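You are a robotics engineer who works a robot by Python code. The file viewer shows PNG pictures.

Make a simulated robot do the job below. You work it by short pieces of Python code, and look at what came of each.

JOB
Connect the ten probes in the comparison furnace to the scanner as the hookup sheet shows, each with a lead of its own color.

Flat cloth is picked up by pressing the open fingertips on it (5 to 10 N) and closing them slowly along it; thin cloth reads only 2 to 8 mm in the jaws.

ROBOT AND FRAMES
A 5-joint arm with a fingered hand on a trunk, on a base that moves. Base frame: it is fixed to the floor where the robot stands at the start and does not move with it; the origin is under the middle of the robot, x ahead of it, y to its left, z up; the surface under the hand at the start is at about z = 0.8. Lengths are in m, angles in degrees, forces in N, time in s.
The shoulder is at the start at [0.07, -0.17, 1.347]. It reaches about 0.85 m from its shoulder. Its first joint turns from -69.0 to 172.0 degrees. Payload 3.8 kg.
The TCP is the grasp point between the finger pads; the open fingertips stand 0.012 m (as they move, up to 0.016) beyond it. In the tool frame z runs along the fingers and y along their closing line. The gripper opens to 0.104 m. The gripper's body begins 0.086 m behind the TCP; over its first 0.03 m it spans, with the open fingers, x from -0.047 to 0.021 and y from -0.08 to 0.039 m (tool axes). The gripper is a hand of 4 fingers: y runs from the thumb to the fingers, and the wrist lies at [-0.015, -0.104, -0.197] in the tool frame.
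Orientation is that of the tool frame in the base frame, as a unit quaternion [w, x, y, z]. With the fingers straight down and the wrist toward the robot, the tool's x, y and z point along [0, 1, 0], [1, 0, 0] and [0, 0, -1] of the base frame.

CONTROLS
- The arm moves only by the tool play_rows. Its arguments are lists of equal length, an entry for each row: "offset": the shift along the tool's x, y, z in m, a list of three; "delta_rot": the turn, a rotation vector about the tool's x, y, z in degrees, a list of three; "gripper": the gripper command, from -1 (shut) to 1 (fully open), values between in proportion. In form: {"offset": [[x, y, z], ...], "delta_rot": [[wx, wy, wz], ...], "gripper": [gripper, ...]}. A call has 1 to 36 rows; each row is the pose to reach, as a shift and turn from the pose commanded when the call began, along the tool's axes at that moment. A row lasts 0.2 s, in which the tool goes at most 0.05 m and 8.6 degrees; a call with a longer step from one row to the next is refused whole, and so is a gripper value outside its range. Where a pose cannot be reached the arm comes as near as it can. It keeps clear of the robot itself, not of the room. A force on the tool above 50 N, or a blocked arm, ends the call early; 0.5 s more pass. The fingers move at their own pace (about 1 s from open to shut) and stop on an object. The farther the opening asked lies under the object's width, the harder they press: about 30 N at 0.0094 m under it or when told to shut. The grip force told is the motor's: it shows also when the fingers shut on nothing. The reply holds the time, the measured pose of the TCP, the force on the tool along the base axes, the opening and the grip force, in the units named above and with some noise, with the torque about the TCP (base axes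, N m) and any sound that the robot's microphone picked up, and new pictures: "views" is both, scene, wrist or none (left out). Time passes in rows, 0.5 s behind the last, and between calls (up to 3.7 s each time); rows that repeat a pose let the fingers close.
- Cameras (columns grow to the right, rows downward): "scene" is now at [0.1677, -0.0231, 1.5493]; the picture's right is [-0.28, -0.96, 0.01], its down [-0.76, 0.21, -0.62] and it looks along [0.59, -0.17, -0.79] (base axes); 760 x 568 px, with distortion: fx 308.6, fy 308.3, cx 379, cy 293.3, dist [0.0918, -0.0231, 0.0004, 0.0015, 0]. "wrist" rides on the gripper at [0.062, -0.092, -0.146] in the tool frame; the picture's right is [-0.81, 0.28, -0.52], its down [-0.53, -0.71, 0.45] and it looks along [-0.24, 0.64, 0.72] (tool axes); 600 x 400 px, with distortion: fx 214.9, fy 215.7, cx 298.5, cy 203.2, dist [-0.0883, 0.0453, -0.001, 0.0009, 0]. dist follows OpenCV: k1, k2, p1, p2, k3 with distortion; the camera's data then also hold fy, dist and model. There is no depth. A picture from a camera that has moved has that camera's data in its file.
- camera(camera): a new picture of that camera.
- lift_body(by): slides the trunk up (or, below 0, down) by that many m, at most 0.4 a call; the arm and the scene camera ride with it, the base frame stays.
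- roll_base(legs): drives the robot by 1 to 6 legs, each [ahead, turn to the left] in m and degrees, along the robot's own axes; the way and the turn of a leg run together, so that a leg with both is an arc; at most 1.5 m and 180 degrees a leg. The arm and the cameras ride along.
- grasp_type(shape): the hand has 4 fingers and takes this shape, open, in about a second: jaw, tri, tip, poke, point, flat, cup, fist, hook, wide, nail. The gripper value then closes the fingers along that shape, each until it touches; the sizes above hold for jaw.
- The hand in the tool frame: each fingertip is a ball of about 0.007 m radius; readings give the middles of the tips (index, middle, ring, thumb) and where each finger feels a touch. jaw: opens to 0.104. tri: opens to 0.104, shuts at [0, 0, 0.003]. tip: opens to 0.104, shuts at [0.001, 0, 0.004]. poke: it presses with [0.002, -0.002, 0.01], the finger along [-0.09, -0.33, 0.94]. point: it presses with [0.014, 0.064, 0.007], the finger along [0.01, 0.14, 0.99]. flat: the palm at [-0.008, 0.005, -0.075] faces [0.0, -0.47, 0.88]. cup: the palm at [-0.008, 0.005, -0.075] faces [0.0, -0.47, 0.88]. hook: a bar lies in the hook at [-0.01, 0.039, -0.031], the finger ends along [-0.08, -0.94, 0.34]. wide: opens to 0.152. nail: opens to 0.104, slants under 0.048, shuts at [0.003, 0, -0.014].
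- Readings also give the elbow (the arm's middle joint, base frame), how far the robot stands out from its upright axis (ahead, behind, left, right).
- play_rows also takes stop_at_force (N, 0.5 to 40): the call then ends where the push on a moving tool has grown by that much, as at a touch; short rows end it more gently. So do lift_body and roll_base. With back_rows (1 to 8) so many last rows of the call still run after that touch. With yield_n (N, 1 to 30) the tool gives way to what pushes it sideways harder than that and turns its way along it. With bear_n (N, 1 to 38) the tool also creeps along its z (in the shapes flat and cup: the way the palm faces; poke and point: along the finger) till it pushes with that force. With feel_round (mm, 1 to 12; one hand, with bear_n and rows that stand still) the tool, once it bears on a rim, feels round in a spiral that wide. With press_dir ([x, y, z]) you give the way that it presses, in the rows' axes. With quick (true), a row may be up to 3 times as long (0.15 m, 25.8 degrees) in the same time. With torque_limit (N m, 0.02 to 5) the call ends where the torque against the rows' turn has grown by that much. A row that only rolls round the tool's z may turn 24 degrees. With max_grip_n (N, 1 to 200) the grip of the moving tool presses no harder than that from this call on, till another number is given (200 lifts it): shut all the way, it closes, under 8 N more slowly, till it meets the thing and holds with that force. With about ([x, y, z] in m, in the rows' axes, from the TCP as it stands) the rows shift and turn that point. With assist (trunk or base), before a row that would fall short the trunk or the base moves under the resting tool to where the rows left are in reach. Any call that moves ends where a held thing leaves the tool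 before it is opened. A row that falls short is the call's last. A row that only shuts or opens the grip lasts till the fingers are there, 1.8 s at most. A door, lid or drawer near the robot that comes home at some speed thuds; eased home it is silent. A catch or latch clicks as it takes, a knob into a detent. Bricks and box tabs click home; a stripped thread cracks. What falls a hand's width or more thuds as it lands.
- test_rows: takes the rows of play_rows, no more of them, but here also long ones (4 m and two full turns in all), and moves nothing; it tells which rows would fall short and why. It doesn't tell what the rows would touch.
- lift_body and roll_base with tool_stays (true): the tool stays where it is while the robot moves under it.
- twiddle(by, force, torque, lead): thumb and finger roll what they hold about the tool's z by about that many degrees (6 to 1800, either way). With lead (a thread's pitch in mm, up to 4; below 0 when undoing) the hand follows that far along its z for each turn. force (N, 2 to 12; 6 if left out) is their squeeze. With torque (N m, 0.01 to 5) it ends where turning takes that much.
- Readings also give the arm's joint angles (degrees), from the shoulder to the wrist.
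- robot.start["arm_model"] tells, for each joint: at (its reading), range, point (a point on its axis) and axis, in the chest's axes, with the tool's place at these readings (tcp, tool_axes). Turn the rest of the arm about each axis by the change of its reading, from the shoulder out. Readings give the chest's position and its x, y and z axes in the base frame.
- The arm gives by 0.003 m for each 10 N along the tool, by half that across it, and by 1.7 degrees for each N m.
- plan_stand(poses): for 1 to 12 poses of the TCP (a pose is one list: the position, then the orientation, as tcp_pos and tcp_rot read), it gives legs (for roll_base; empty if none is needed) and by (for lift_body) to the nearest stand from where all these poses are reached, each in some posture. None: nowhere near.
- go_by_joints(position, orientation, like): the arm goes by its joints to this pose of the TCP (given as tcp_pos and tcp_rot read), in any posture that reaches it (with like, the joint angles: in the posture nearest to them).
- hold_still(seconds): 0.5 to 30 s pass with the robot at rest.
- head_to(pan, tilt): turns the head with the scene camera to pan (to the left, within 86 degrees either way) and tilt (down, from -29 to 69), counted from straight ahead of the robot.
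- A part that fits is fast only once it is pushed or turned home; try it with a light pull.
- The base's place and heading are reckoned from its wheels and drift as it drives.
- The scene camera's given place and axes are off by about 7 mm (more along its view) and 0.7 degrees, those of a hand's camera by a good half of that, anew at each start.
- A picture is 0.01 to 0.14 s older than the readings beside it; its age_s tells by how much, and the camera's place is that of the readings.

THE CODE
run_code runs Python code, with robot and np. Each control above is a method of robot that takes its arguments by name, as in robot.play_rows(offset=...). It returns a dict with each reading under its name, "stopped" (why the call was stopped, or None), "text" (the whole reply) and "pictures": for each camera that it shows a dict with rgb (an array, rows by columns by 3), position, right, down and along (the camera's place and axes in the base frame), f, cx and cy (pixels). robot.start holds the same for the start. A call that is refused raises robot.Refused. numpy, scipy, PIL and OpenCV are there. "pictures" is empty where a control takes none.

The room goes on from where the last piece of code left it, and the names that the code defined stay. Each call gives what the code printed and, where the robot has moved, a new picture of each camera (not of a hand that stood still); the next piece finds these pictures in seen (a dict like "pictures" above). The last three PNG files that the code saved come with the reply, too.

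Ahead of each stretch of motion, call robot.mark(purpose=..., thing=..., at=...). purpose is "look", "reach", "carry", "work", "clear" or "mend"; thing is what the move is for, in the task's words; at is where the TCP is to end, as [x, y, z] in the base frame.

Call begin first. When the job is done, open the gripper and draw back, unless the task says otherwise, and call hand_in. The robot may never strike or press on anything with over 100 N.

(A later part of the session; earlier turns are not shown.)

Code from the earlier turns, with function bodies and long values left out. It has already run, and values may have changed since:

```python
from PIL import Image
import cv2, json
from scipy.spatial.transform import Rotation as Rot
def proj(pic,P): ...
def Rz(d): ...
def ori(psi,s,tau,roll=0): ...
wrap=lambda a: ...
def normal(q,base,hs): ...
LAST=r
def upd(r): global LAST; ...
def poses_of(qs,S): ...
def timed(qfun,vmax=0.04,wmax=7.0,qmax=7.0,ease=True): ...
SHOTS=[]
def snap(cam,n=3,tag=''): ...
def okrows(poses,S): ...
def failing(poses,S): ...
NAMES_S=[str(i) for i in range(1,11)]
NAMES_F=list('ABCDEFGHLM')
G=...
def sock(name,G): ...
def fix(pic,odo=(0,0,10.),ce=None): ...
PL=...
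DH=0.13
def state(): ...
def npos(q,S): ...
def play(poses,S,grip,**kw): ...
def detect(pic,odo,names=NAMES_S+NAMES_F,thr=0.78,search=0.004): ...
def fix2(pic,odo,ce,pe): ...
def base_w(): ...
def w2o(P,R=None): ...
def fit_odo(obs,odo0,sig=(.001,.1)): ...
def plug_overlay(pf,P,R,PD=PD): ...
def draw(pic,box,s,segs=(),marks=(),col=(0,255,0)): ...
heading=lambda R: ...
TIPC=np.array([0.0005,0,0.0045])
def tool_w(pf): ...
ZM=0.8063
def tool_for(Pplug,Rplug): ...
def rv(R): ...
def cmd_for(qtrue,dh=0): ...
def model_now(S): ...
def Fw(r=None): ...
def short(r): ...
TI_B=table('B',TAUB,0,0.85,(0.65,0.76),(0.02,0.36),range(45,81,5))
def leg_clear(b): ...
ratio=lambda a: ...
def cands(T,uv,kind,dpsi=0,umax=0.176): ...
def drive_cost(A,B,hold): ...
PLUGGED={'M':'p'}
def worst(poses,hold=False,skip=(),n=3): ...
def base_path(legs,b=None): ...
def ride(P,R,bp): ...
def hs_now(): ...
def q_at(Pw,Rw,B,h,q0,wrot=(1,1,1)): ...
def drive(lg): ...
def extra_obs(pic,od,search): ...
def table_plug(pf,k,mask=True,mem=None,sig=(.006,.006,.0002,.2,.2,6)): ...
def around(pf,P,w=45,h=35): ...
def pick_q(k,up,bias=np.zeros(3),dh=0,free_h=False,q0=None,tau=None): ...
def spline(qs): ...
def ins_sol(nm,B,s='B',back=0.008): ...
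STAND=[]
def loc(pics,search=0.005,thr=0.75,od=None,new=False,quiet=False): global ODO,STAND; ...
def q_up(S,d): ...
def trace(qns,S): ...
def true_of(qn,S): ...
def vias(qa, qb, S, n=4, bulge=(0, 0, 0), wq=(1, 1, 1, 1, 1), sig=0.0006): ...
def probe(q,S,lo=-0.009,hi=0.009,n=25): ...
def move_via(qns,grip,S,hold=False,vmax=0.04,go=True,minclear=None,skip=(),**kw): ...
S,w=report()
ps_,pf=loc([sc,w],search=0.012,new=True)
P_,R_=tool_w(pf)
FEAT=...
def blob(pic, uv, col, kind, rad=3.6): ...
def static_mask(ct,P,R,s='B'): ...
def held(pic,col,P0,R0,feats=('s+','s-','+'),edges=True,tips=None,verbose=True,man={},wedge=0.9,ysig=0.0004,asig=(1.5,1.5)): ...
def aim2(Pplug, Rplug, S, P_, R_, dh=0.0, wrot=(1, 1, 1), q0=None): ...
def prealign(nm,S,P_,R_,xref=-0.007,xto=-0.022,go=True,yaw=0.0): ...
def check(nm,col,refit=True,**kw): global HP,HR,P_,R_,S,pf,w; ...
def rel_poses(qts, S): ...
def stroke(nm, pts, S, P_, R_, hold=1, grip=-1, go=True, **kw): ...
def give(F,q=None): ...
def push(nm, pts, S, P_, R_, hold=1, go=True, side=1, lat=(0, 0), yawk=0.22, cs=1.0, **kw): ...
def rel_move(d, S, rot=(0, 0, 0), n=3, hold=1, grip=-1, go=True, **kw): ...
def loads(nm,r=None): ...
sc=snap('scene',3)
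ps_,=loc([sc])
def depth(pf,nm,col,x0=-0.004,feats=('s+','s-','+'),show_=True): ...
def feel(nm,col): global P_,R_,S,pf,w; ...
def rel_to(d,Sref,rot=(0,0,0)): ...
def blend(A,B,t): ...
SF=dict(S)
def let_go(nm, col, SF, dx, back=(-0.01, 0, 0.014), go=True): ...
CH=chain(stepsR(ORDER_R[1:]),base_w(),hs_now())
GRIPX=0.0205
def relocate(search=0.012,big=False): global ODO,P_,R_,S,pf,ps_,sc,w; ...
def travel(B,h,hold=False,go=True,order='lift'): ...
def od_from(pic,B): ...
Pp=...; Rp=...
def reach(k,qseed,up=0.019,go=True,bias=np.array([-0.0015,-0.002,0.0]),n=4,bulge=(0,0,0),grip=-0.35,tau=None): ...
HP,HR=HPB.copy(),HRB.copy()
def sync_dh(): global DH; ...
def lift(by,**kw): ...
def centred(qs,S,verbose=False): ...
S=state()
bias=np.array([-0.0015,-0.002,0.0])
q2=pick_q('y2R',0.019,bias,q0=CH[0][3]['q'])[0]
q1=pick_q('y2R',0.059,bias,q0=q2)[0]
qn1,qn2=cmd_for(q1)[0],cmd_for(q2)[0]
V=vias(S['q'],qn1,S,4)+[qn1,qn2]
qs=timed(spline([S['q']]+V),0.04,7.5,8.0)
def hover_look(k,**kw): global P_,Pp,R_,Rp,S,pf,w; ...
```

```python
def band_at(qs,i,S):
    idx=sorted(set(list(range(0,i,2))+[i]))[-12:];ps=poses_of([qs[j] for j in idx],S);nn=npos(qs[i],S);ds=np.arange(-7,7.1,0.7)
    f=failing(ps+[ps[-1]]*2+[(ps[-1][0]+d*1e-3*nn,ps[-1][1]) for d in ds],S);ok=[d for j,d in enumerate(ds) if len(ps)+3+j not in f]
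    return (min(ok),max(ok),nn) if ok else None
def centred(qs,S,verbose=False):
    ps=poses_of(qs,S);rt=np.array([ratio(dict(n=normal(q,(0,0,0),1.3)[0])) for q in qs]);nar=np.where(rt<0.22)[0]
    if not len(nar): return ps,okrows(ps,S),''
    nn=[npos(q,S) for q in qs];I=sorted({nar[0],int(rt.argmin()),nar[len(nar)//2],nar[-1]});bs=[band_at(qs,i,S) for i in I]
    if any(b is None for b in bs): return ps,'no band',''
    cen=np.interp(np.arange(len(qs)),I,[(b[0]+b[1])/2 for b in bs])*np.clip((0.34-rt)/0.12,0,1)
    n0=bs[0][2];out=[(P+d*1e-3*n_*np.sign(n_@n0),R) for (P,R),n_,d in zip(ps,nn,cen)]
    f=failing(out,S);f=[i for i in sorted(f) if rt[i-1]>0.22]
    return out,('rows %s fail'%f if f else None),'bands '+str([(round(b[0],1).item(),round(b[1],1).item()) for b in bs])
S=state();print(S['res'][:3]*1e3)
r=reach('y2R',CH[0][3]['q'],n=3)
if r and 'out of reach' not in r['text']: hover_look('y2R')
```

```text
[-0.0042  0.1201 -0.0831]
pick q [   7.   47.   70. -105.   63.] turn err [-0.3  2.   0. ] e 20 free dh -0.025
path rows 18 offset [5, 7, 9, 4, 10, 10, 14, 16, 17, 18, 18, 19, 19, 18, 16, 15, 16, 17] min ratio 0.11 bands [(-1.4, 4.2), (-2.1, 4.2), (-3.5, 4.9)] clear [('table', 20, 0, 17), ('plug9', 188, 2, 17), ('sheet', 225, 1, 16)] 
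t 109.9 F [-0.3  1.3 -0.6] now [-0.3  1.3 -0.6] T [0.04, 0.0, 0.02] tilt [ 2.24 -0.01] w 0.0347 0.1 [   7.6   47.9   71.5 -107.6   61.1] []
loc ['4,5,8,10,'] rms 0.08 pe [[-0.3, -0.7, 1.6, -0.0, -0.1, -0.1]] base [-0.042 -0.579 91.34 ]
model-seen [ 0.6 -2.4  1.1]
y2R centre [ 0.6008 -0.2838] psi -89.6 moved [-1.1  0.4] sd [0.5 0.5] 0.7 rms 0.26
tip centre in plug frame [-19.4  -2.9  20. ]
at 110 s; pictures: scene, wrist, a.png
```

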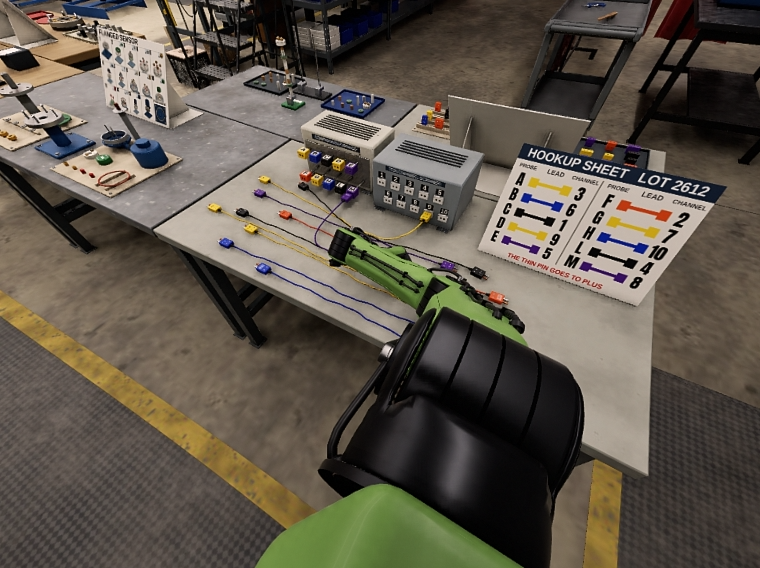

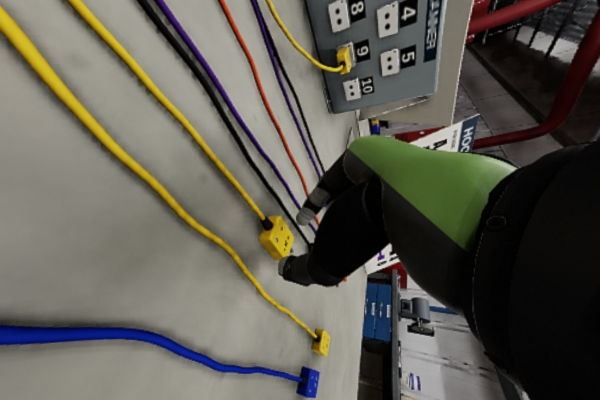

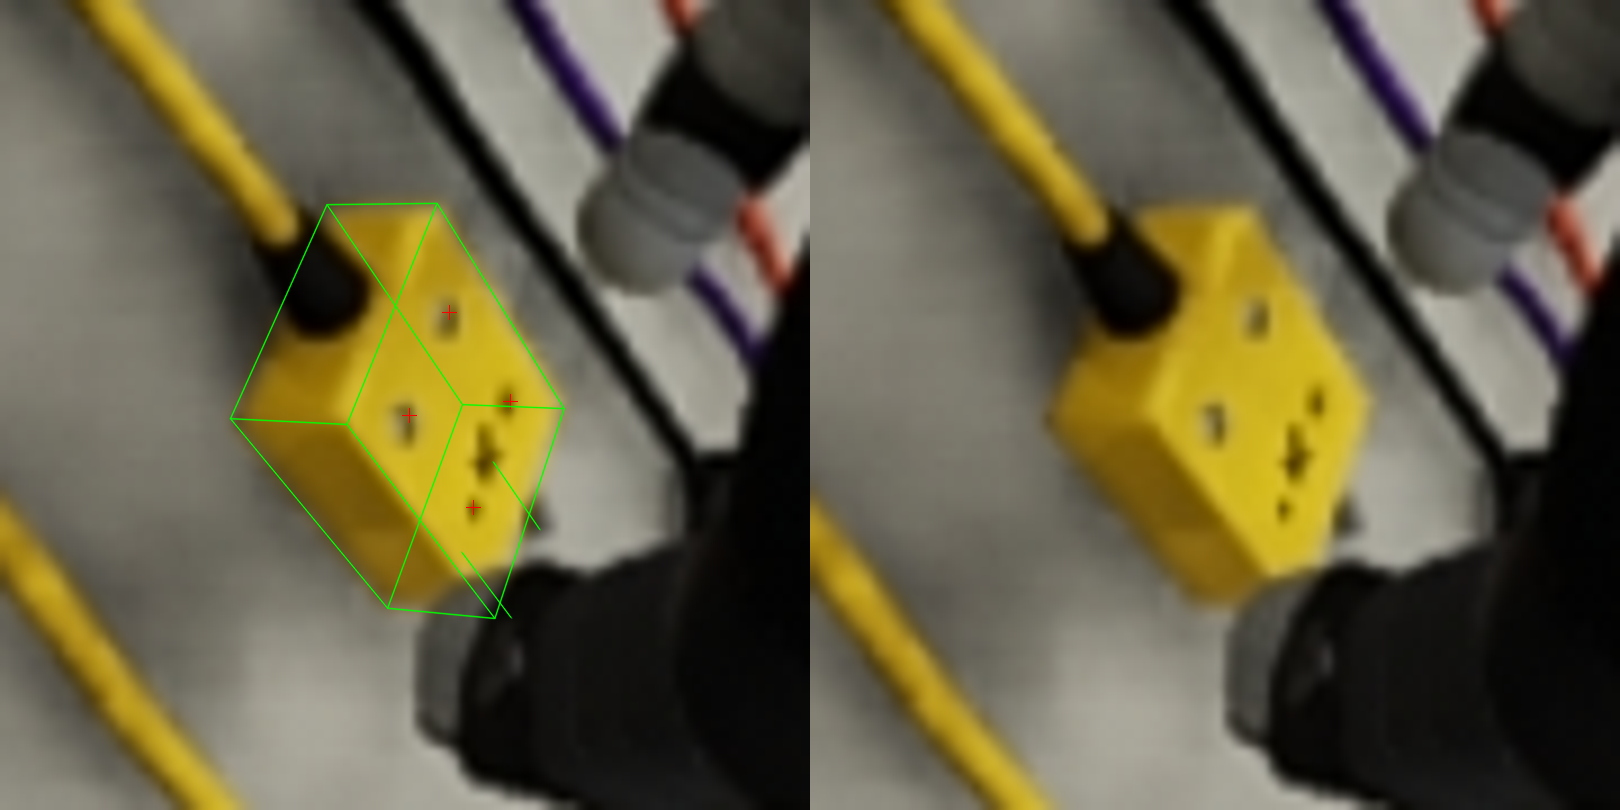

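```python
def grab(k,tau=None,mem=None,close=True):
    global S,w,pf,P_,R_,HP,HR,Pp,Rp
    Pp0,Rp0=Pp.copy(),Rp.copy();bias=model_now(S)[0]-P_
    qa=pick_q(k,0.008,bias,tau=tau)[0];qb,_,e,_=pick_q(k,0.0,bias,q0=qa,tau=tau);ps=rel_poses([qa,qb],S);f=okrows(ps,S);print('turn err',e.round(1),'offset %.0f'%(cmd_for(qb)[1]*1e3),f or '')
    if f: return
    r=play(ps,S,-0.35);short(r)
    S=state();w=snap('wrist',2);pf,=loc([w],quiet=True);P_,R_=tool_w(pf);t=Rp0.T@(P_+R_@TIPC-Pp0)*1e3;print('tip centre in plug frame',t.round(1),'hand turn',np.degrees(Rp0.T@rv(R_@ori(heading(Rp0),'A' if k[-1]=='L' else 'B',35).T)).round(1),r.get('touch'))
    HP,HR=R_.T@(Pp0-P_),R_.T@Rp0
    if not close or r['stopped'] or abs(t[1])>2.6 or not 0.8<t[2]<4.0 or abs(t[0]+GRIPX*1e3)>3: print('NOT CLOSED');return
    return shut(k)
def shut(k):
    global S,w,HP,HR
    S=state();r=play([(S['P'],S['R'])],S,-1);short(r);print(r['fingertips'],r.get('touch'))
    S=state();w=snap('wrist',2);P,R,im=held(w,k[0],HP,HR,asig=(1,0.7));Image.fromarray(im).save('a.png');HP,HR=P,R;return r
r=grab('y2R')
```

```text
turn err [-0.3  2.   0. ] offset 20 
t 110.6 F [-0.4  0.6  0.4] now [-0.4  0.6  0.4] T [0.01, -0.04, -0.02] tilt [ 2.24 -0.  ] w 0.0347 0.0 [   6.8   47.1   69.9 -103.4   61.4] []
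tip centre in plug frame [-19.9  -0.3   2.4] hand turn [-0.6 -1.1 -0.2] [[0.0026, 0.0261, 0.0119], None, None, None]
t 111.7 F [0.3 0.3 0.5] now [ 0.  -0.6  0. ] T [0.0, 0.01, -0.02] tilt [ 2.25 -0.01] w 0.0219 13.9 [   6.8   47.1   69.9 -103.3   61.4] []
[[0.0013, 0.0166, 0.0035], [-0.0092, -0.0031, -0.049], [-0.025, -0.0071, -0.0587], [-0.0006, -0.0174, 0.0026]] [[0.0011, 0.0131, 0.0043], None, None, [0.0002, -0.0119, 0.0034]]
held: pinch in plug [-18.9   0.1   2.4] tau 36.2 yaw 0.1 roll -2.2 res {'s+': [0.2, -0.5], 's-': [0.2, -0.0], '+': [0.1, -0.0]} pin tip [-25.6  -0.3  25. ]
at 112 s; pictures: scene, wrist, a.png
```

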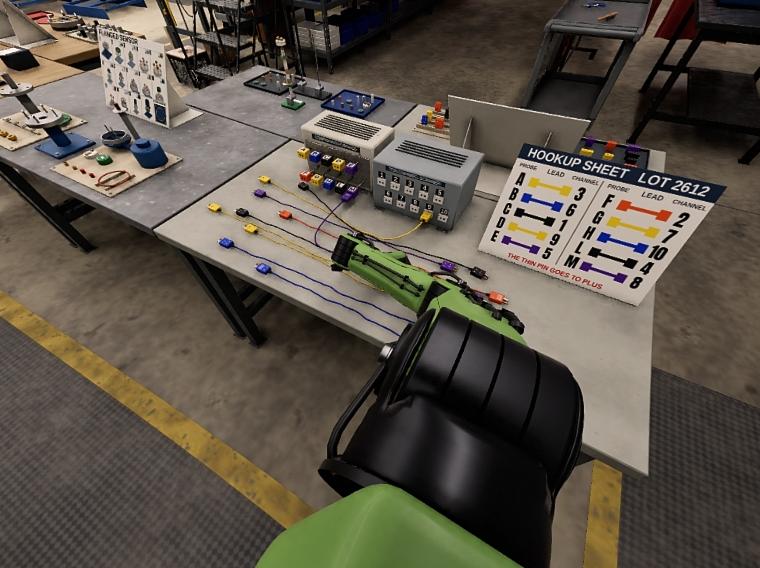

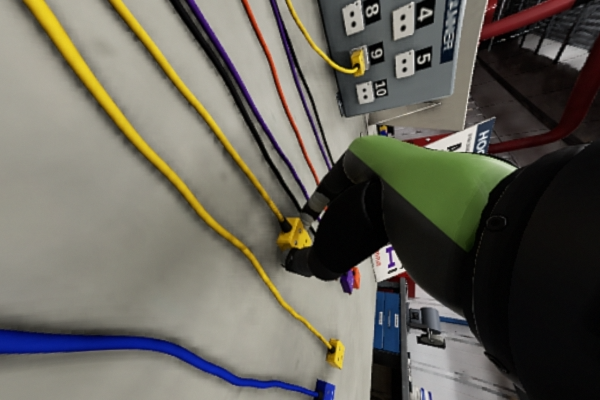

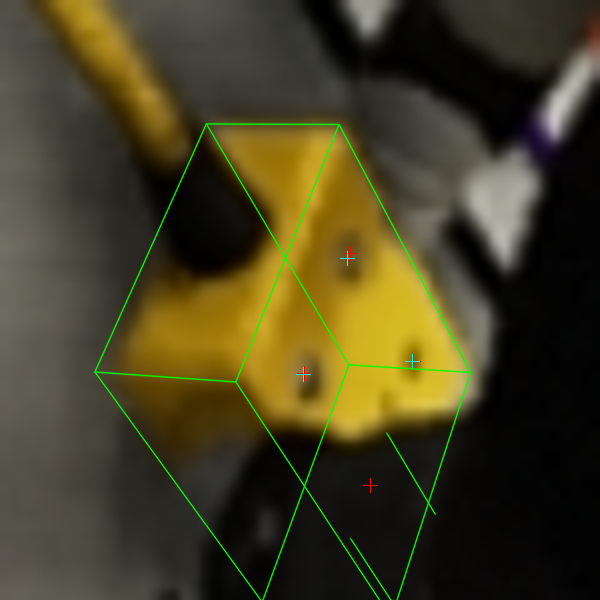

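```python
PL.update({'k1L':(0.85,0.272,89),'y1L':(0.81,0.42,89),'p1L':(0.737,0.379,89),'oL':(0.687,0.221,89),'k2L':(0.623,0.355,89),'y2L':(0.594,0.45,89),'y3L':(0.572,0.268,89),'b1L':(0.486,0.287,89),'b2L':(0.46,0.113,89)})
LEN=0.732
def legs_free(B,b,a0):
    # turn by a0, one arc to B's place, turn to B's heading
    d=np.array(B[:2])-b[:2];L=np.linalg.norm(d)
    if L<0.014: return [[0.,float(B[2]-b[2])]] if abs(B[2]-b[2])>1.2 else []
    ph=np.degrees(np.arctan2(d[1],d[0]));h0=b[2]+a0;sg=1 if abs(wrap(ph-h0))<=90 else -1;h=float(wrap(ph+(0 if sg>0 else 180)-h0))
    arc=L*(np.radians(h)/np.sin(np.radians(h)) if abs(h)>1e-3 else 1);lg=[[0,a0],[sg*arc,2*h],[0,float(wrap(B[2]-h0-2*h))]]
    return [[float(x),float(y)] for x,y in lg if abs(x)>1e-4 or abs(y)>0.6]
def other_end(k):
    o=k[:-1]+('L' if k[-1]=='R' else 'R')
    return np.r_[PL[o][:2],ZM] if o not in AT else sock(AT[o],G)[0]-[0.06,0,0]
AT={'p2L':'M','y1R':'9'}
def plan_carry(k,nm,B,s='B',up=0.035,backs=(0.045,0.065,0.09),lefts=(0,0.04,0.08),minclr=24):
    S=state();b=base_w();a_=min(ins_sol(nm,np.array(B)),key=lambda a:abs(a['q'][1]-(125 if s=='B' else 50)));O,Rs=sock(nm,G);E=other_end(k);out=[]
    for back in backs:
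        for left in lefts:
            Pt,Rt=tool_for(O+Rs@[-back,left,0],Rs);qn,qt,ep,er=q_at(Pt,Rt,B,a_['h'],a_['q']);dh=a_['h']+up-hs_now();P0,R0,_=true_of(qn,S);P0=P0+[0,0,dh]
            d=np.array(B[:2])-b[:2];ph=np.degrees(np.arctan2(d[1],d[0]));a00=min((wrap(ph-b[2]),wrap(ph+180-b[2])),key=abs)
            for a0 in sorted(set([0.]+[float(x) for x in a00+np.arange(-16,17,2)])):
                lg=legs_free(B,b,a0);bp=base_path(lg) if lg else b[None];rd=ride(P0,R0,bp);X=np.array([P+R@(HP-HR[:,0]*0.0175) for P,R in rd])
                strain=np.linalg.norm(X-E,axis=1).max()-LEN+0.01;wv=worst(rd[::2]+rd[-1:],True,n=2);turn=sum(abs(y) for x,y in lg)
                c=max(0,strain)*150+max(0,minclr-wv[0][1])*0.5+turn*0.05+len(lg)*0.3+(back+left)*12+max(0,bp[:,0].max()-0.176)*300+max(0,0.04-min(leg_clear(x) for x in bp[::3]))*300
                out.append(dict(c=c,qn=qn,dh=dh,lg=lg,strain=strain,wv=wv,back=back,left=left,X=X,ep=ep))
    o=min(out,key=lambda x:x['c']);print('stand',np.round(B,3),'h %.3f q'%a_['h'],a_['q'].round(),'| back %.3f left %.2f dh %.3f strain %.3f'%(o['back'],o['left'],o['dh'],o['strain']),'legs',np.round(o['lg'],3).tolist(),o['wv'],'plug',o['X'][::max(1,len(o['X'])//5),:2].round(2).tolist())
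    return o
def near_stands(nm,s='B',n=8,T=None,kind='insB'):
    cs=cands(TI_B if T is None else T,sock(nm,G)[0][:2]-[0.029,0],kind)
    for b,c,a_ in sorted(cs,key=lambda x:x[1]+drive_cost(base_w()[None],x[0][None],True)[0,0])[:n]: print(b.round(3),'%.1f e %.0f h %.3f ru %.1f ratio %.2f m %.0f'%(c,a_['ep']*1e3,a_['h'],a_['ru'],ratio(a_),a_['m']),a_['q'].round())
near_stands('7')
for B in ((0.155,-0.297,55),(0.155,-0.297,60),(0.13,-0.297,55),(0.155,-0.272,55)): o=plan_carry('y2R','7',np.array(B))
```

```text
[ 0.155 -0.297 50.   ] 0.0 e 8 h 1.072 ru 1.1 ratio 0.32 m 12 [-40. 135. 108. -19.  80.]
[ 0.155 -0.297 55.   ] 0.5 e 7 h 1.125 ru 1.1 ratio 0.23 m 24 [-42. 122. 109. -24.  71.]
[ 0.13  -0.297 50.   ] 0.4 e 10 h 1.061 ru 1.5 ratio 0.32 m 12 [-40. 135. 103. -14.  80.]
[ 0.155 -0.272 50.   ] 0.4 e 6 h 1.093 ru 1.3 ratio 0.24 m 19 [-40. 128. 110. -21.  74.]
[ 0.13  -0.322 55.   ] 0.9 e 12 h 1.099 ru 1.3 ratio 0.30 m 18 [-43. 129. 102. -18.  77.]
[ 0.155 -0.322 55.   ] 0.0 e 9 h 1.108 ru 1.0 ratio 0.30 m 18 [-43. 129. 108. -24.  77.]
[ 0.13  -0.297 55.   ] 1.3 e 10 h 1.117 ru 1.6 ratio 0.23 m 24 [-42. 122. 104. -19.  71.]
[ 0.155 -0.247 45.   ] 0.8 e 4 h 1.052 ru 1.6 ratio 0.25 m 12 [-36. 135. 109. -15.  77.]
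stand [ 0.155 -0.297 55.   ] h 1.139 q [-45. 125. 107. -23.  74.] | back 0.065 left 0.08 dh -0.102 strain -0.020 legs [[0.0, -28.387], [0.345, -16.0], [0.0, 8.081]] [('scanner', 26, 15, 20), ('plug9', 49, 3, 19)] plug [[0.34, 0.0], [0.48, -0.13], [0.59, -0.24], [0.67, -0.2], [0.75, -0.17], [0.83, -0.12]]
stand [ 0.155 -0.297 60.   ] h 1.182 q [-45. 112. 106. -25.  65.] | back 0.090 left 0.08 dh -0.059 strain 0.007 legs [[0.0, -26.387], [0.346, -20.0], [0.0, 15.081]] [('plug9', 22, 15, 20), ('scanner', 28, 15, 20)] plug [[0.36, -0.04], [0.51, -0.19], [0.6, -0.26], [0.69, -0.23], [0.78, -0.22], [0.8, -0.09]]
stand [ 0.13  -0.297 55.   ] h 1.131 q [-45. 125. 101. -17.  75.] | back 0.045 left 0.08 dh -0.110 strain -0.023 legs [[0.0, -28.838], [0.331, -8.0]] [('scanner', 26, 15, 17), ('plugM', 70, 1, 17)] plug [[0.37, 0.03], [0.51, -0.09], [0.61, -0.24], [0.68, -0.18], [0.76, -0.11]]
stand [ 0.155 -0.272 55.   ] h 1.157 q [-44. 118. 107. -23.  67.] | back 0.065 left 0.04 dh -0.085 strain -0.005 legs [[0.0, -24.13], [0.367, -20.0], [0.0, 7.825]] [('scanner', 28, 15, 20), ('plug9', 29, 16, 19)] plug [[0.37, -0.05], [0.5, -0.18], [0.59, -0.24], [0.67, -0.21], [0.74, -0.19], [0.82, -0.18]]
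at 112 s; pictures: scene, wrist
```

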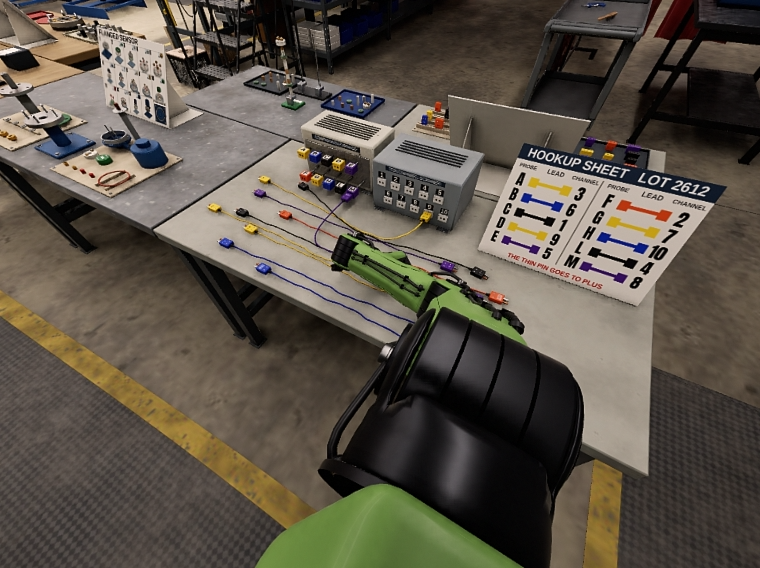

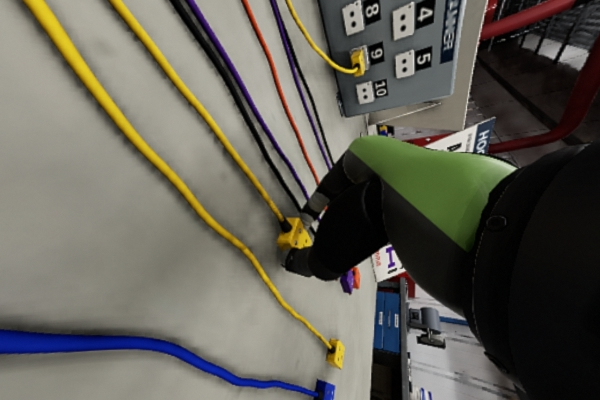

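```python
def carry(k,nm,o,go=True,n=4,bulge=(0,0,0),lift0=(0,0.004,0.03),big=True):
    S=state();qU=q_up(S,lift0);V=[qU]+vias(qU,o['qn'],S,n,bulge)+[o['qn']]
    if not go: trace(V,S);return move_via(V,-1,S,hold=True,go=False)
    robot.mark(purpose='carry',thing='%s lead to %s'%({'y':'yellow','b':'blue','k':'black','p':'purple','o':'orange'}[k[0]],('scanner channel ' if nm in NAMES_S else 'probe ')+nm),at=w2o(tool_for(*sock(nm,G))[0]).tolist())
    r=move_via(V,-1,S,hold=True,minclear=5)
    if r is None or r['stopped'] or 'out of reach' in r['text']: print('HALT');return
    return carry2(o,big)
def carry2(o,big=True):
    if abs(o['dh'])>0.004:
        r=lift(o['dh']);short(r)
        if r['stopped']: return
    if o['lg']: r=drive(o['lg'])
    relocate(big=big);return r
o=plan_carry('y2R','7',np.array((0.13,-0.297,55)),backs=(0.05,),lefts=(0.065,));r=carry('y2R','7',o)
print('face-socket',((P_+R_@HP-sock('7',G)[0])*1e3).round(1))
Pa,Ra,im=held(w,'y',HP,HR,asig=(0.7,0.5));Image.fromarray(im).save('a.png')
```

```text
stand [ 0.13  -0.297 55.   ] h 1.131 q [-45. 125. 101. -17.  75.] | back 0.050 left 0.07 dh -0.110 strain -0.012 legs [[0.0, -28.838], [0.331, -8.0]] [('scanner', 30, 15, 17), ('table', 74, 0, 2)] plug [[0.37, 0.02], [0.51, -0.1], [0.61, -0.26], [0.68, -0.19], [0.75, -0.12]]
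path rows 21 offset [18, 19, 21, 21, 20, 18, 16, 15, 13, 9, 7, 3, 4, 3, 3, 4, 6, 9, 12, 15, 15] min ratio 0.10 bands [(-2.1, 4.2), (-2.1, 4.2), (-3.5, 4.9)] clear [('table', 20, 19, 0), ('plug9', 188, 2, 0), ('sheet', 225, 1, 0)] 
t 116.4 F [0.4 0.7 0.6] now [0.4 0.7 0.6] T [0.01, -0.03, 0.01] tilt [ 2.24 -0.01] w 0.0207 13.5 [-51.5 144.3 101.8 -19.5  95.7] []
t 118.3 F [-1.3 -0.8  0.5] now [-1.3 -0.8  0.5] T [-0.02, -0.03, 0.04] tilt [ 2.22 -0.01] w 0.0207 13.6 [-51.6 143.7 101.4 -19.2  95.1] []
drove [[0.0, -28.838], [0.331, -8.0]] None tilt [2.23 0.05] F [-0.3  0.1 -0.7]
coarse 0.68 [0.003 0.018 1.   ]
loc ['3,4,6,7,C,D,F,', '1,2,6,7,F,'] rms 0.04 pe [[-0.4, 0.1, -0.2, 0.0, 0.1, 0.0], [0.4, -0.1, 1.1, 0.2, -0.0, 0.0]] base [ 0.135 -0.256 54.031]
tool [ 0.8256 -0.0218  0.8885] model-seen [-5.3 -1.5  1.2] hs 1.167
face-socket [-38.3  98.5  36.5]
held: pinch in plug [-18.6   0.    1.6] tau 34.3 yaw 0.4 roll -0.4 res {'s+': [0.3, -0.0], 's-': [0.2, -1.2], '+': [0.0, 0.0]} pin tip [-25.8   0.   23.7]
at 122 s; pictures: scene, wrist, a.png
```

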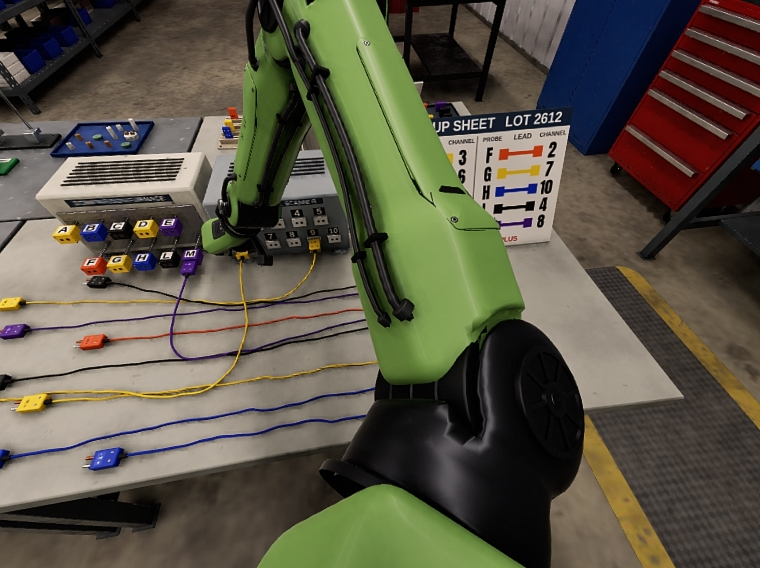

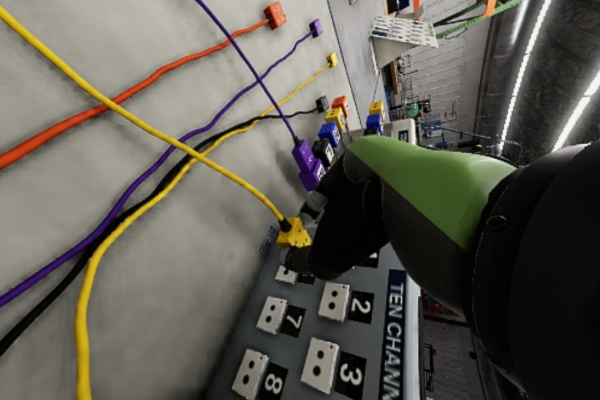

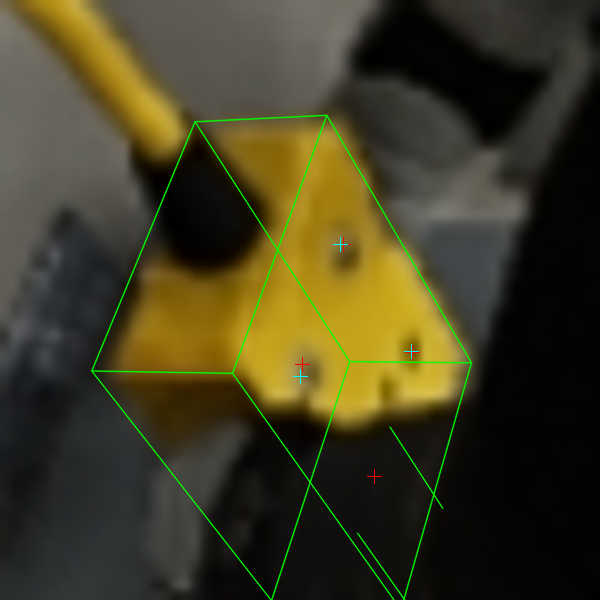

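```python
wPrev=[x for x in SHOTS if x['cam']=='wrist' and x['read']['clock']<113][-1];ODO=od_from(wPrev,(-0.042,-0.579,91.34));print('by wheels',base_w())
def names_img(pfx,box,s,names=None):
    im=draw(pfx,box,s)
    for k in names or NAMES_S+NAMES_F:
        O=sock(k,G)[0]
        if (O-pfx['position'])@pfx['along']<0.02: continue
        uv=(proj(pfx,O)+.5-box[:2])*s
        if 0<uv[0]<im.shape[1] and 0<uv[1]<im.shape[0]: cv2.circle(im,(int(uv[0]),int(uv[1])),3,(255,0,0),-1);cv2.putText(im,k,(int(uv[0])+4,int(uv[1])+14),0,0.55,(255,0,255),2)
    return im
def relocate(search=0.016,big=False,fresh=True):
    global S,w,sc,pf,ps_,P_,R_,ODO
    S=state()
    if fresh: w=snap('wrist',2);sc=snap('scene',2)
    b=base_w();ps_,pf=loc([sc,w],search=search,new=True);P_,R_=tool_w(pf);print('tool',P_.round(4),'model-seen',((model_now(S)[0]-P_)*1e3).round(1),'hs %.3f'%hs_now(),'base off wheels',(base_w()-b).round(3))
    c=proj(ps_,[0.88,0.0,0.87]);x0=int(np.clip(c[0]-170,0,420));y0=int(np.clip(c[1]-80,0,408))
    Image.fromarray(np.hstack([names_img(ps_,(x0,y0,x0+340,y0+160),3),names_img(pf,(100,0,500,400),1.2)])).save('b.png')
relocate(fresh=False);print('face-socket',((P_+R_@HP-sock('7',G)[0])*1e3).round(1))
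```

```text
by wheels [ 0.1298 -0.2973 54.5285]
loc ['4,8,', ''] rms 0.01 pe [[0.0, -0.0, -0.0, 0.0, -0.0, -0.0]] base [ 0.133 -0.303 53.797]
tool [ 0.8239 -0.0712  0.887 ] model-seen [-4.8 -1.3  2.7] hs 1.167 base off wheels [ 0.003 -0.005 -0.732]
face-socket [-40.1  49.   35. ]
at 122 s; pictures: scene, wrist, b.png
```

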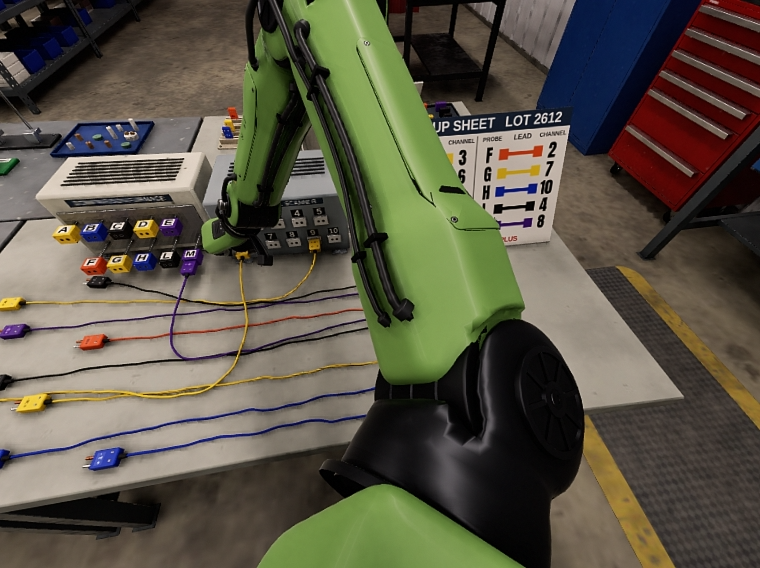

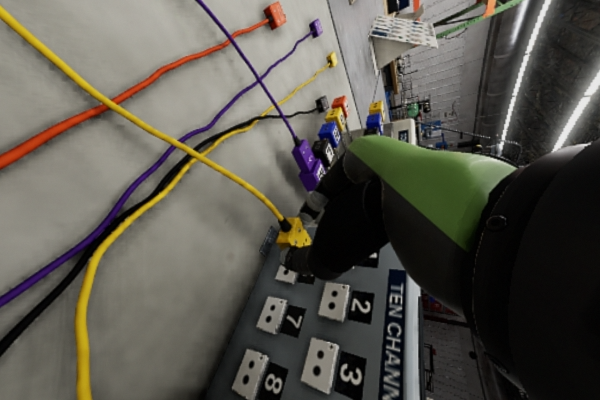

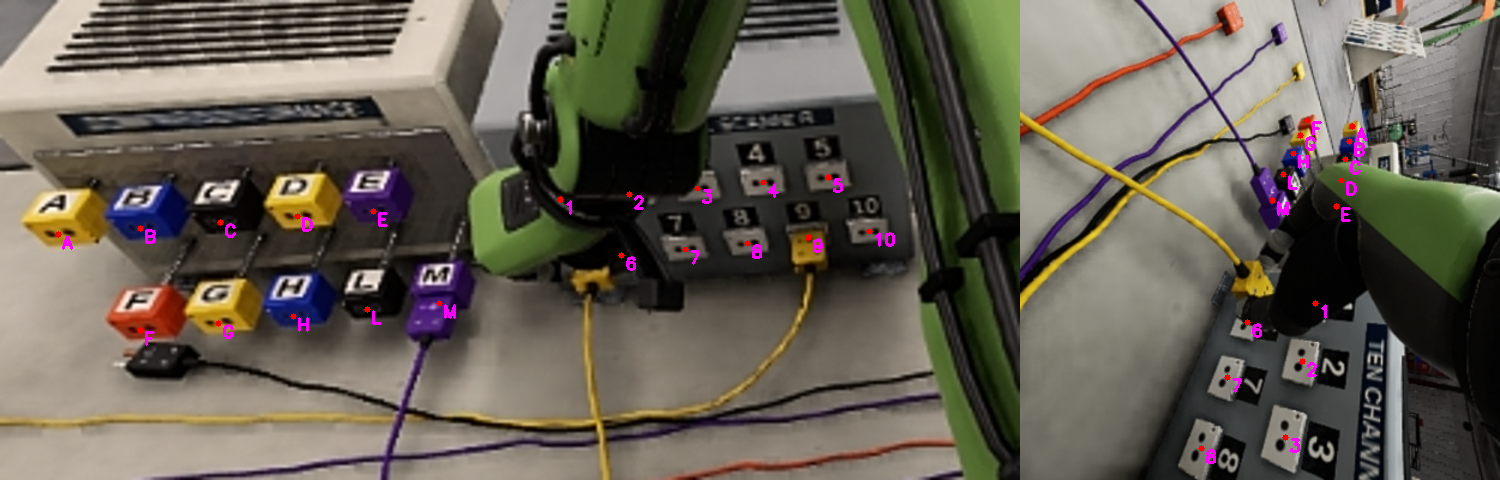

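```python
def loc(pics,search=0.005,thr=0.75,od=None,new=False,quiet=False):
    global ODO,STAND
    if new: STAND=[]
    names=[k for k in NAMES_S+NAMES_F if k not in PLUGGED]
    od=ODO.copy() if od is None else np.array(od,float);od0=od.copy();old_=[o for grp in STAND for o in grp]
    if search>0.006:
        D=[d for pic in pics for d in detect(pic,od,names,0.72,search)]
        if D:
            sh=np.array([d[3:5] for d in D]);n_=[(np.linalg.norm(sh-x,axis=1)<0.004).sum() for x in sh];best=sh[int(np.argmax(n_))]
            ob=[(pic,k,uv) for pic in pics for k,uv,c,dx,dy in detect(pic,od,names,0.72,search) if np.hypot(dx-best[0],dy-best[1])<0.005]
            if len(ob)>=2: od=fit_odo(old_+ob,od0)[0]
    for it in range(2):
        grp=[[(pic,k,uv) for k,uv,c,dx,dy in detect(pic,od,names,thr,0.005 if it==0 else 0.003)]+list(extra_obs(pic,od,0.005 if it==0 else 0.003)) for pic in pics]
        obs=old_+[o for g in grp for o in g]
        if len(obs)<2: print('loc: too few');return [fix(x,od0) for x in pics]
        od,pe,rms=fit_odo(obs,od0)
    used=[];[used.append(o[0]) for o in obs if not any(o[0] is x for x in used)]
    out=[fix2(x,od,None,pe[[i for i,y in enumerate(used) if y is x][0]]) if any(y is x for y in used) else fix(x,od) for x in pics]
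    for x,y in zip(pics,out): x['pose']={k:y[k] for k in ('position','right','down','along')};x['od']=od.copy()
    STAND+=[g for g in grp if g]
    sc_=[g for g in STAND if g[0][0]['cam']=='scene'][-2:];wr=[g for g in STAND if g[0][0]['cam']=='wrist'];wr=sorted(wr[:-2],key=len)[-1:]+wr[-2:];STAND=sc_+wr
    ODO=od
    if not quiet or rms>0.2: print('loc',[''.join(str(o[1])+',' if isinstance(o[1],str) else '*' for o in g) for g in grp],'rms %.2f'%rms,'pe',np.round(pe[-len([g for g in grp if g]):]*[1e3,1e3,1e3,1,1,1],1).tolist() if any(grp) else '','base',base_w().round(3))
    return out
ODO=od_from(wPrev,(-0.042,-0.579,91.34));relocate(fresh=False);print('face-socket',((P_+R_@HP-sock('7',G)[0])*1e3).round(1))
def refit(w,col,**kw):
    Pa,Ra,im=held(w,col,HP,HR,asig=(0.7,0.5),**kw)
    if col!='k': Pb,Rb_,_=held(w,col,Pa,Ra,edges=False,asig=(0.7,0.5),**kw)
    else: Pb,Rb_=Pa,Ra
    return (Pa+Pb)/2,Rot.from_matrix([Ra,Rb_]).mean().as_matrix(),im
HP,HR,im=refit(w,'y');prealign('7',S,P_,R_,go=False)
```

```text
loc ['4,5,7,8,10,A,B,D,E,F,G,H,', '2,3,7,8,A,G,'] rms 0.06 pe [[-0.6, 0.0, -0.0, 0.0, 0.0, 0.0], [0.6, -0.0, 1.3, 0.1, -0.0, -0.0]] base [ 0.135 -0.306 54.005]
tool [ 0.8257 -0.0718  0.8884] model-seen [-5.5 -1.5  1.2] hs 1.167 base off wheels [ 0.005 -0.009 -0.524]
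face-socket [-38.2  48.5  36.5]
held: pinch in plug [-18.6   0.    1.6] tau 34.3 yaw 0.4 roll -0.4 res {'s+': [0.3, -0.0], 's-': [0.2, -1.2], '+': [0.0, 0.0]} pin tip [-25.8   0.   23.7]
held: pinch in plug [-18.8   0.1   1.8] tau 33.5 yaw 1.0 roll -0.1 res {'s+': [-0.0, 0.2], 's-': [0.0, -0.9], '+': [-0.0, 0.1]} pin tip [-26.2   0.3  23.6]
dh -52.5 q [-43. 127. 102. -15.  78.] turn at start [ 0.9 -0.5  0.3] at end [-1.   0.3 -0.4] e 8..13
at 122 s; pictures: scene, wrist, b.png
```

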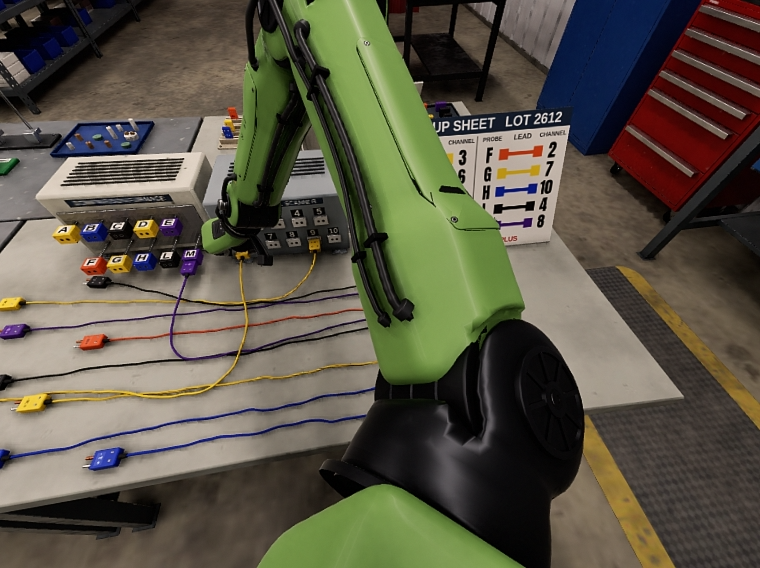

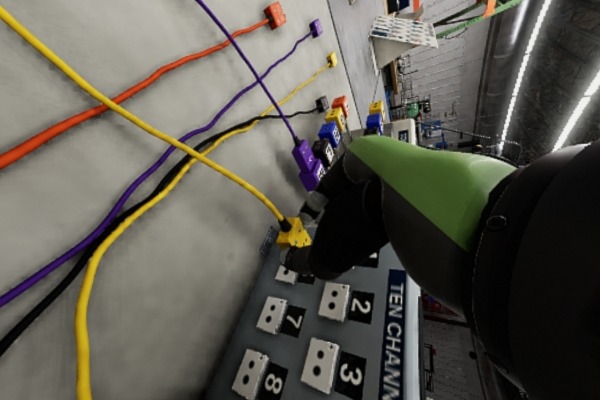

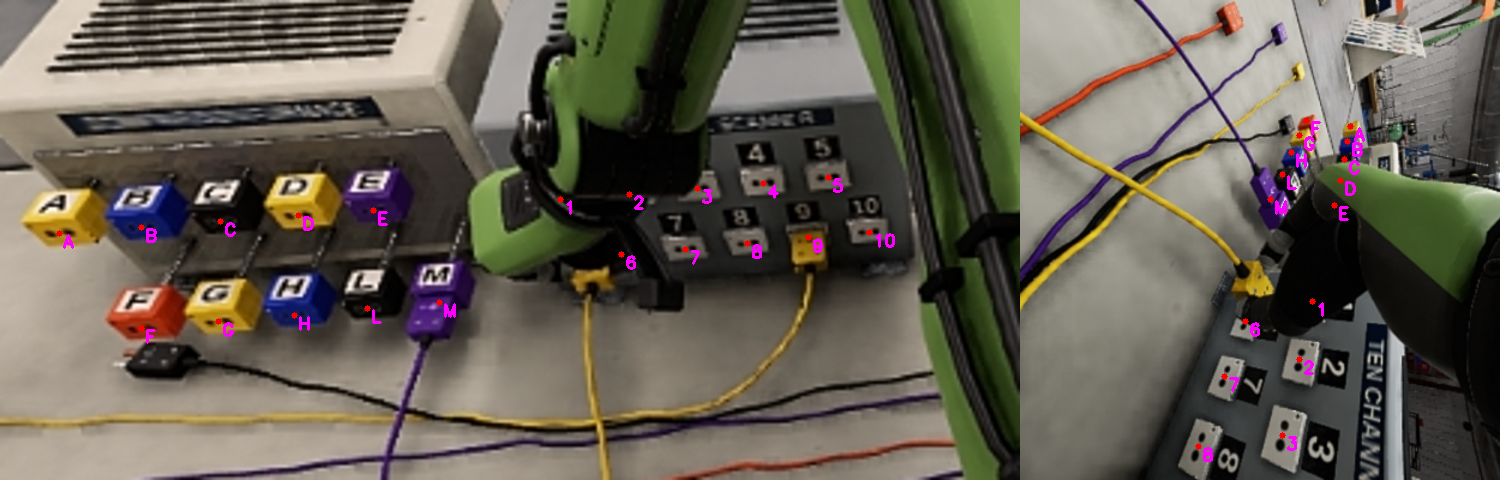

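```python
def prealign(nm,S,P_,R_,xref=-0.006,xto=-0.025,go=True,yaw=0.0,n=2):
    O,Rs=sock(nm,G);q,dh,e=aim2(O+Rs[:,0]*xref,Rz(yaw)@Rs,S,P_,R_,None)
    q2,_,e2=aim2(O+Rs[:,0]*xto,Rs,S,P_,R_,dh,q0=q);q3,_,e3=aim2(O+Rs[:,0]*0.008,Rs,S,P_,R_,dh,q0=q)
    qn,ep,_=cmd_for(q2,dh);print('dh %.1f'%(dh*1e3),'q',q.round(),'turn at start',e2.round(1),'at end',e3.round(1),'e %.0f..%.0f'%(ep*1e3,cmd_for(q3,dh)[1]*1e3))
    Pe,Re,_=true_of(qn,S);print('way down',worst([(Pe+[0,0,z],Re) for z in np.linspace(0,dh,8)],True))
    V=(vias(S['q'],qn,S,n,(-0.004,0,0)) if abs(qn-S['q']).max()>8 else [])+[qn]
    r=move_via(V,-1,S,hold=True,go=go,minclear=3)
    if r is None or r['stopped'] or 'out of reach' in r['text']: return None
    if abs(dh)>0.0015: r=lift(dh);short(r)
    return r
def check(nm,col,mix=0.5,**kw):
    global S,w,pf,P_,R_,HP,HR
    S=state();w=snap('wrist',3);pf,=loc([w]);P_,R_=tool_w(pf);O,Rs=sock(nm,G)
    Pn,Rn,im=refit(w,col,**kw);print('new estimate moves the pin tips by',(HR.T@(Pn+Rn[:,0]*0.015-HP-HR[:,0]*0.015)*1e3).round(1))
    HP=HP+(Pn-HP)*mix;HR=Rot.from_rotvec(rv(Rn@HR.T)*mix).as_matrix()@HR
    print('face-socket mm',((P_+R_@HP-O)*1e3).round(1),'pin tips',((P_+R_@(HP+HR[:,0]*0.015)-O)*1e3).round(1),'deg',np.degrees(rv(R_@HR@Rs.T)).round(1),'model-seen',((model_now(S)[0]-P_)*1e3).round(1))
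    Image.fromarray(np.hstack([im,names_img(pf,(200,130,400,330),3)])).save('a.png')
r=prealign('7',S,P_,R_)
if r: check('7','y')
```

```text
dh -52.9 q [-43. 127. 102. -15.  78.] turn at start [ 1.1 -0.6  0.3] at end [-1.   0.3 -0.4] e 7..13
way down [('scanner', 15, 16, 0), ('plug9', 39, 4, 7), ('table', 40, 19, 7)]
path rows 4 offset [13, 10, 8, 7] min ratio 0.16 bands [(-4.2, 2.8), (-3.5, 2.8)] clear [('scanner', 15, 16, 3), ('plug9', 71, 3, 3), ('table', 80, 0, 0)] 
t 123.6 F [1.2 0.3 0.5] now [1.2 0.3 0.5] T [0.02, 0.0, 0.0] tilt [2.23 0.02] w 0.0207 13.0 [-41.4 124.6 107.1 -19.2  75.1] []
t 124.8 F [-0.1  0.4 -0.3] now [-0.1  0.4 -0.3] T [0.0, -0.01, -0.02] tilt [2.22 0.01] w 0.0207 12.8 [-41.7 124.7 106.3 -18.7  75.3] []
loc ['3,4,8,D,G,'] rms 0.06 pe [[0.4, 2.2, -0.5, 0.1, -0.0, 0.0]] base [ 0.135 -0.305 54.019]
held: pinch in plug [-19.1  -0.    1.7] tau 35.8 yaw 1.5 roll -0.3 res {'s+': [0.4, -0.1], 's-': [0.3, -0.5], '+': [0.1, 0.1]} pin tip [-25.7   0.7  24.7]
held: pinch in plug [-19.4   0.    1.9] tau 34.6 yaw 2.0 roll -0.0 res {'s+': [-0.0, 0.0], 's-': [0.0, -0.2], '+': [-0.0, 0.1]} pin tip [-26.2   0.9  24.5]
new estimate moves the pin tips by [ 0.5  0.7 -0.8]
face-socket mm [-25.3  -1.5   1.4] pin tips [-10.3  -1.3   1.5] deg [ 1.2 -0.1  1. ] model-seen [-2.5  1.  -0.3]
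at 125 s; pictures: scene, wrist, a.png
```

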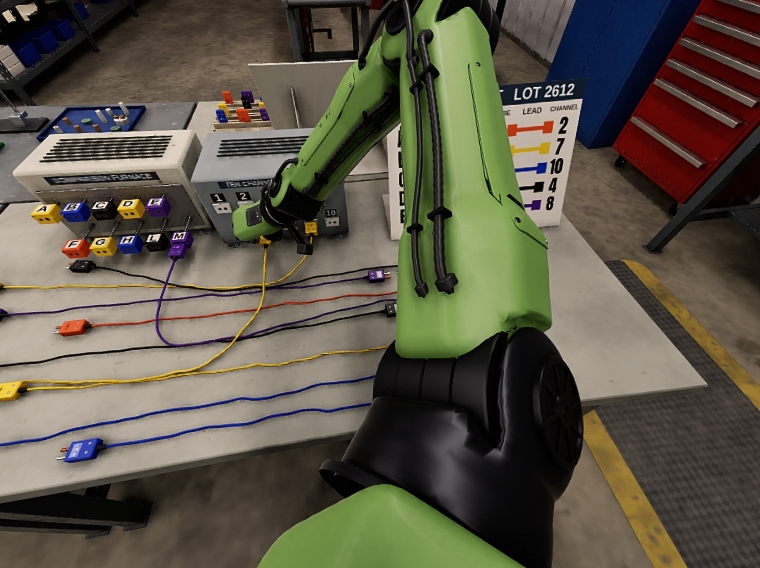

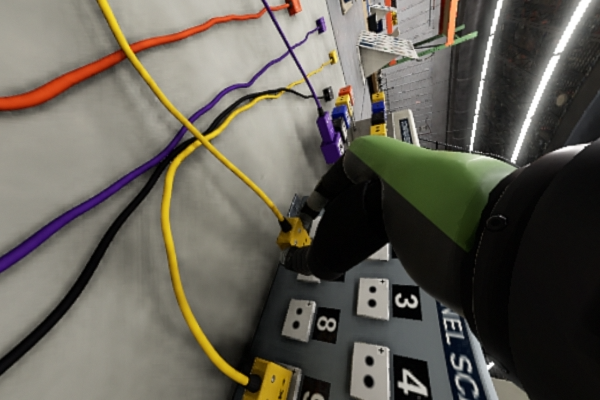

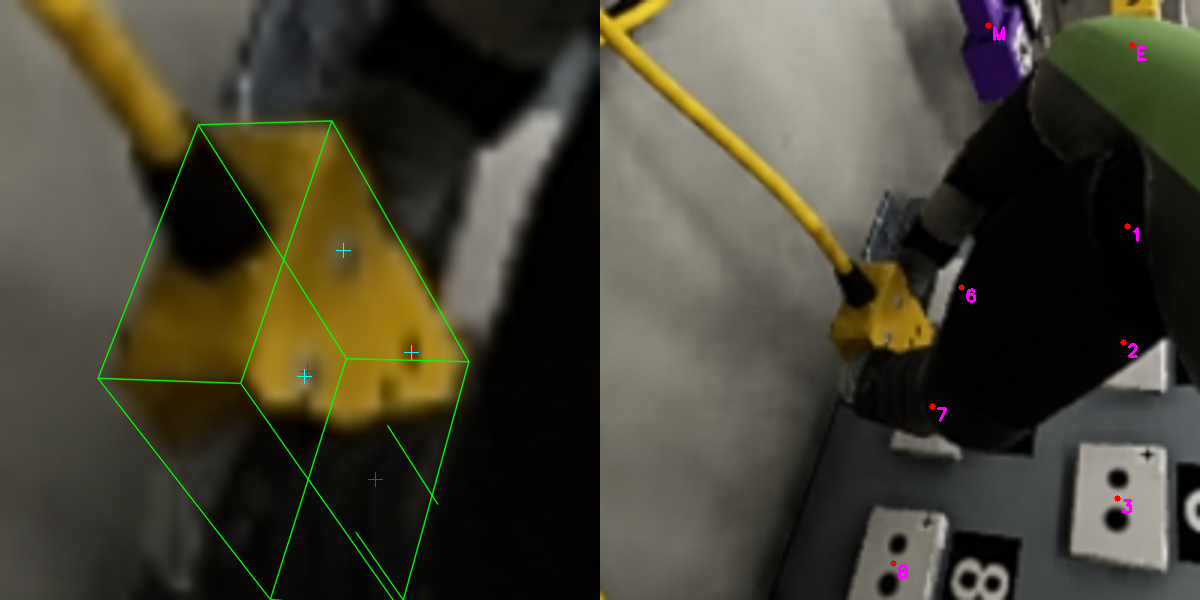

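```python
def thing_of(k,nm): return 'push the %s plug into %s'%({'y':'yellow','b':'blue','k':'black','p':'purple','o':'orange'}[k[0]],('scanner channel ' if nm in NAMES_S else 'probe ')+nm)
def enter(k,nm,xs=(-21,-17,-13.5,-10),lat=(0,0)):
    global S,w,pf,P_,R_,SF,X0
    robot.mark(purpose='work',thing=thing_of(k,nm),at=w2o(tool_for(*sock(nm,G))[0]).tolist())
    r=stroke(nm,[(x,lat[0],lat[1],0) for x in xs],S,P_,R_,hold=0)
    S=state();w=snap('wrist',2);pf,=loc([w],quiet=True);P_,R_=tool_w(pf);O,Rs=sock(nm,G);d=(P_+R_@HP-O)*1e3;F=Fw(r);print('face',d.round(1),'F',F)
    SF=dict(S);X0=d[0];return r is not None and not r['stopped'] and np.linalg.norm(F)<3.2 and abs(d[0]-xs[-1])<1.8
XSEAT=1.0
def home(nm,col,lead=(0.58,-0.35,0.05),steps=((5,-7),(10,-5.5),(13,-3),(15,-0.5),(16,XSEAT)),hold=1):
    ps=[rel_to(np.array([x-X0+lead[0]*F,lead[1]*F,lead[2]*F])*1e-3,SF) for F,x in steps];ps+=[ps[-1]]*hold;f=okrows(ps,S)
    if f: print(f);return None
    r=play(ps,S,-1);short(r);feel(nm,col);return 'snap' in r['text']
ok=enter('y2R','7')
if ok: print('snap',home('7','y'))
```

```text
turn left [ 0.5 -0.3  0.2] [-0.  0. -0.] e 11 
t 126.1 F [-7.3  0.1 -0.1] now [-7.3  0.1 -0.1] T [0.01, -0.02, 0.04] tilt [ 2.19 -0.03] w 0.0206 25.4 [-43.5 127.3 102.9 -16.6  78.2] []
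face [-14.    1.3  -0.2] F [-7.3  0.1 -0.1]
at 126 s; pictures: scene, wrist
```

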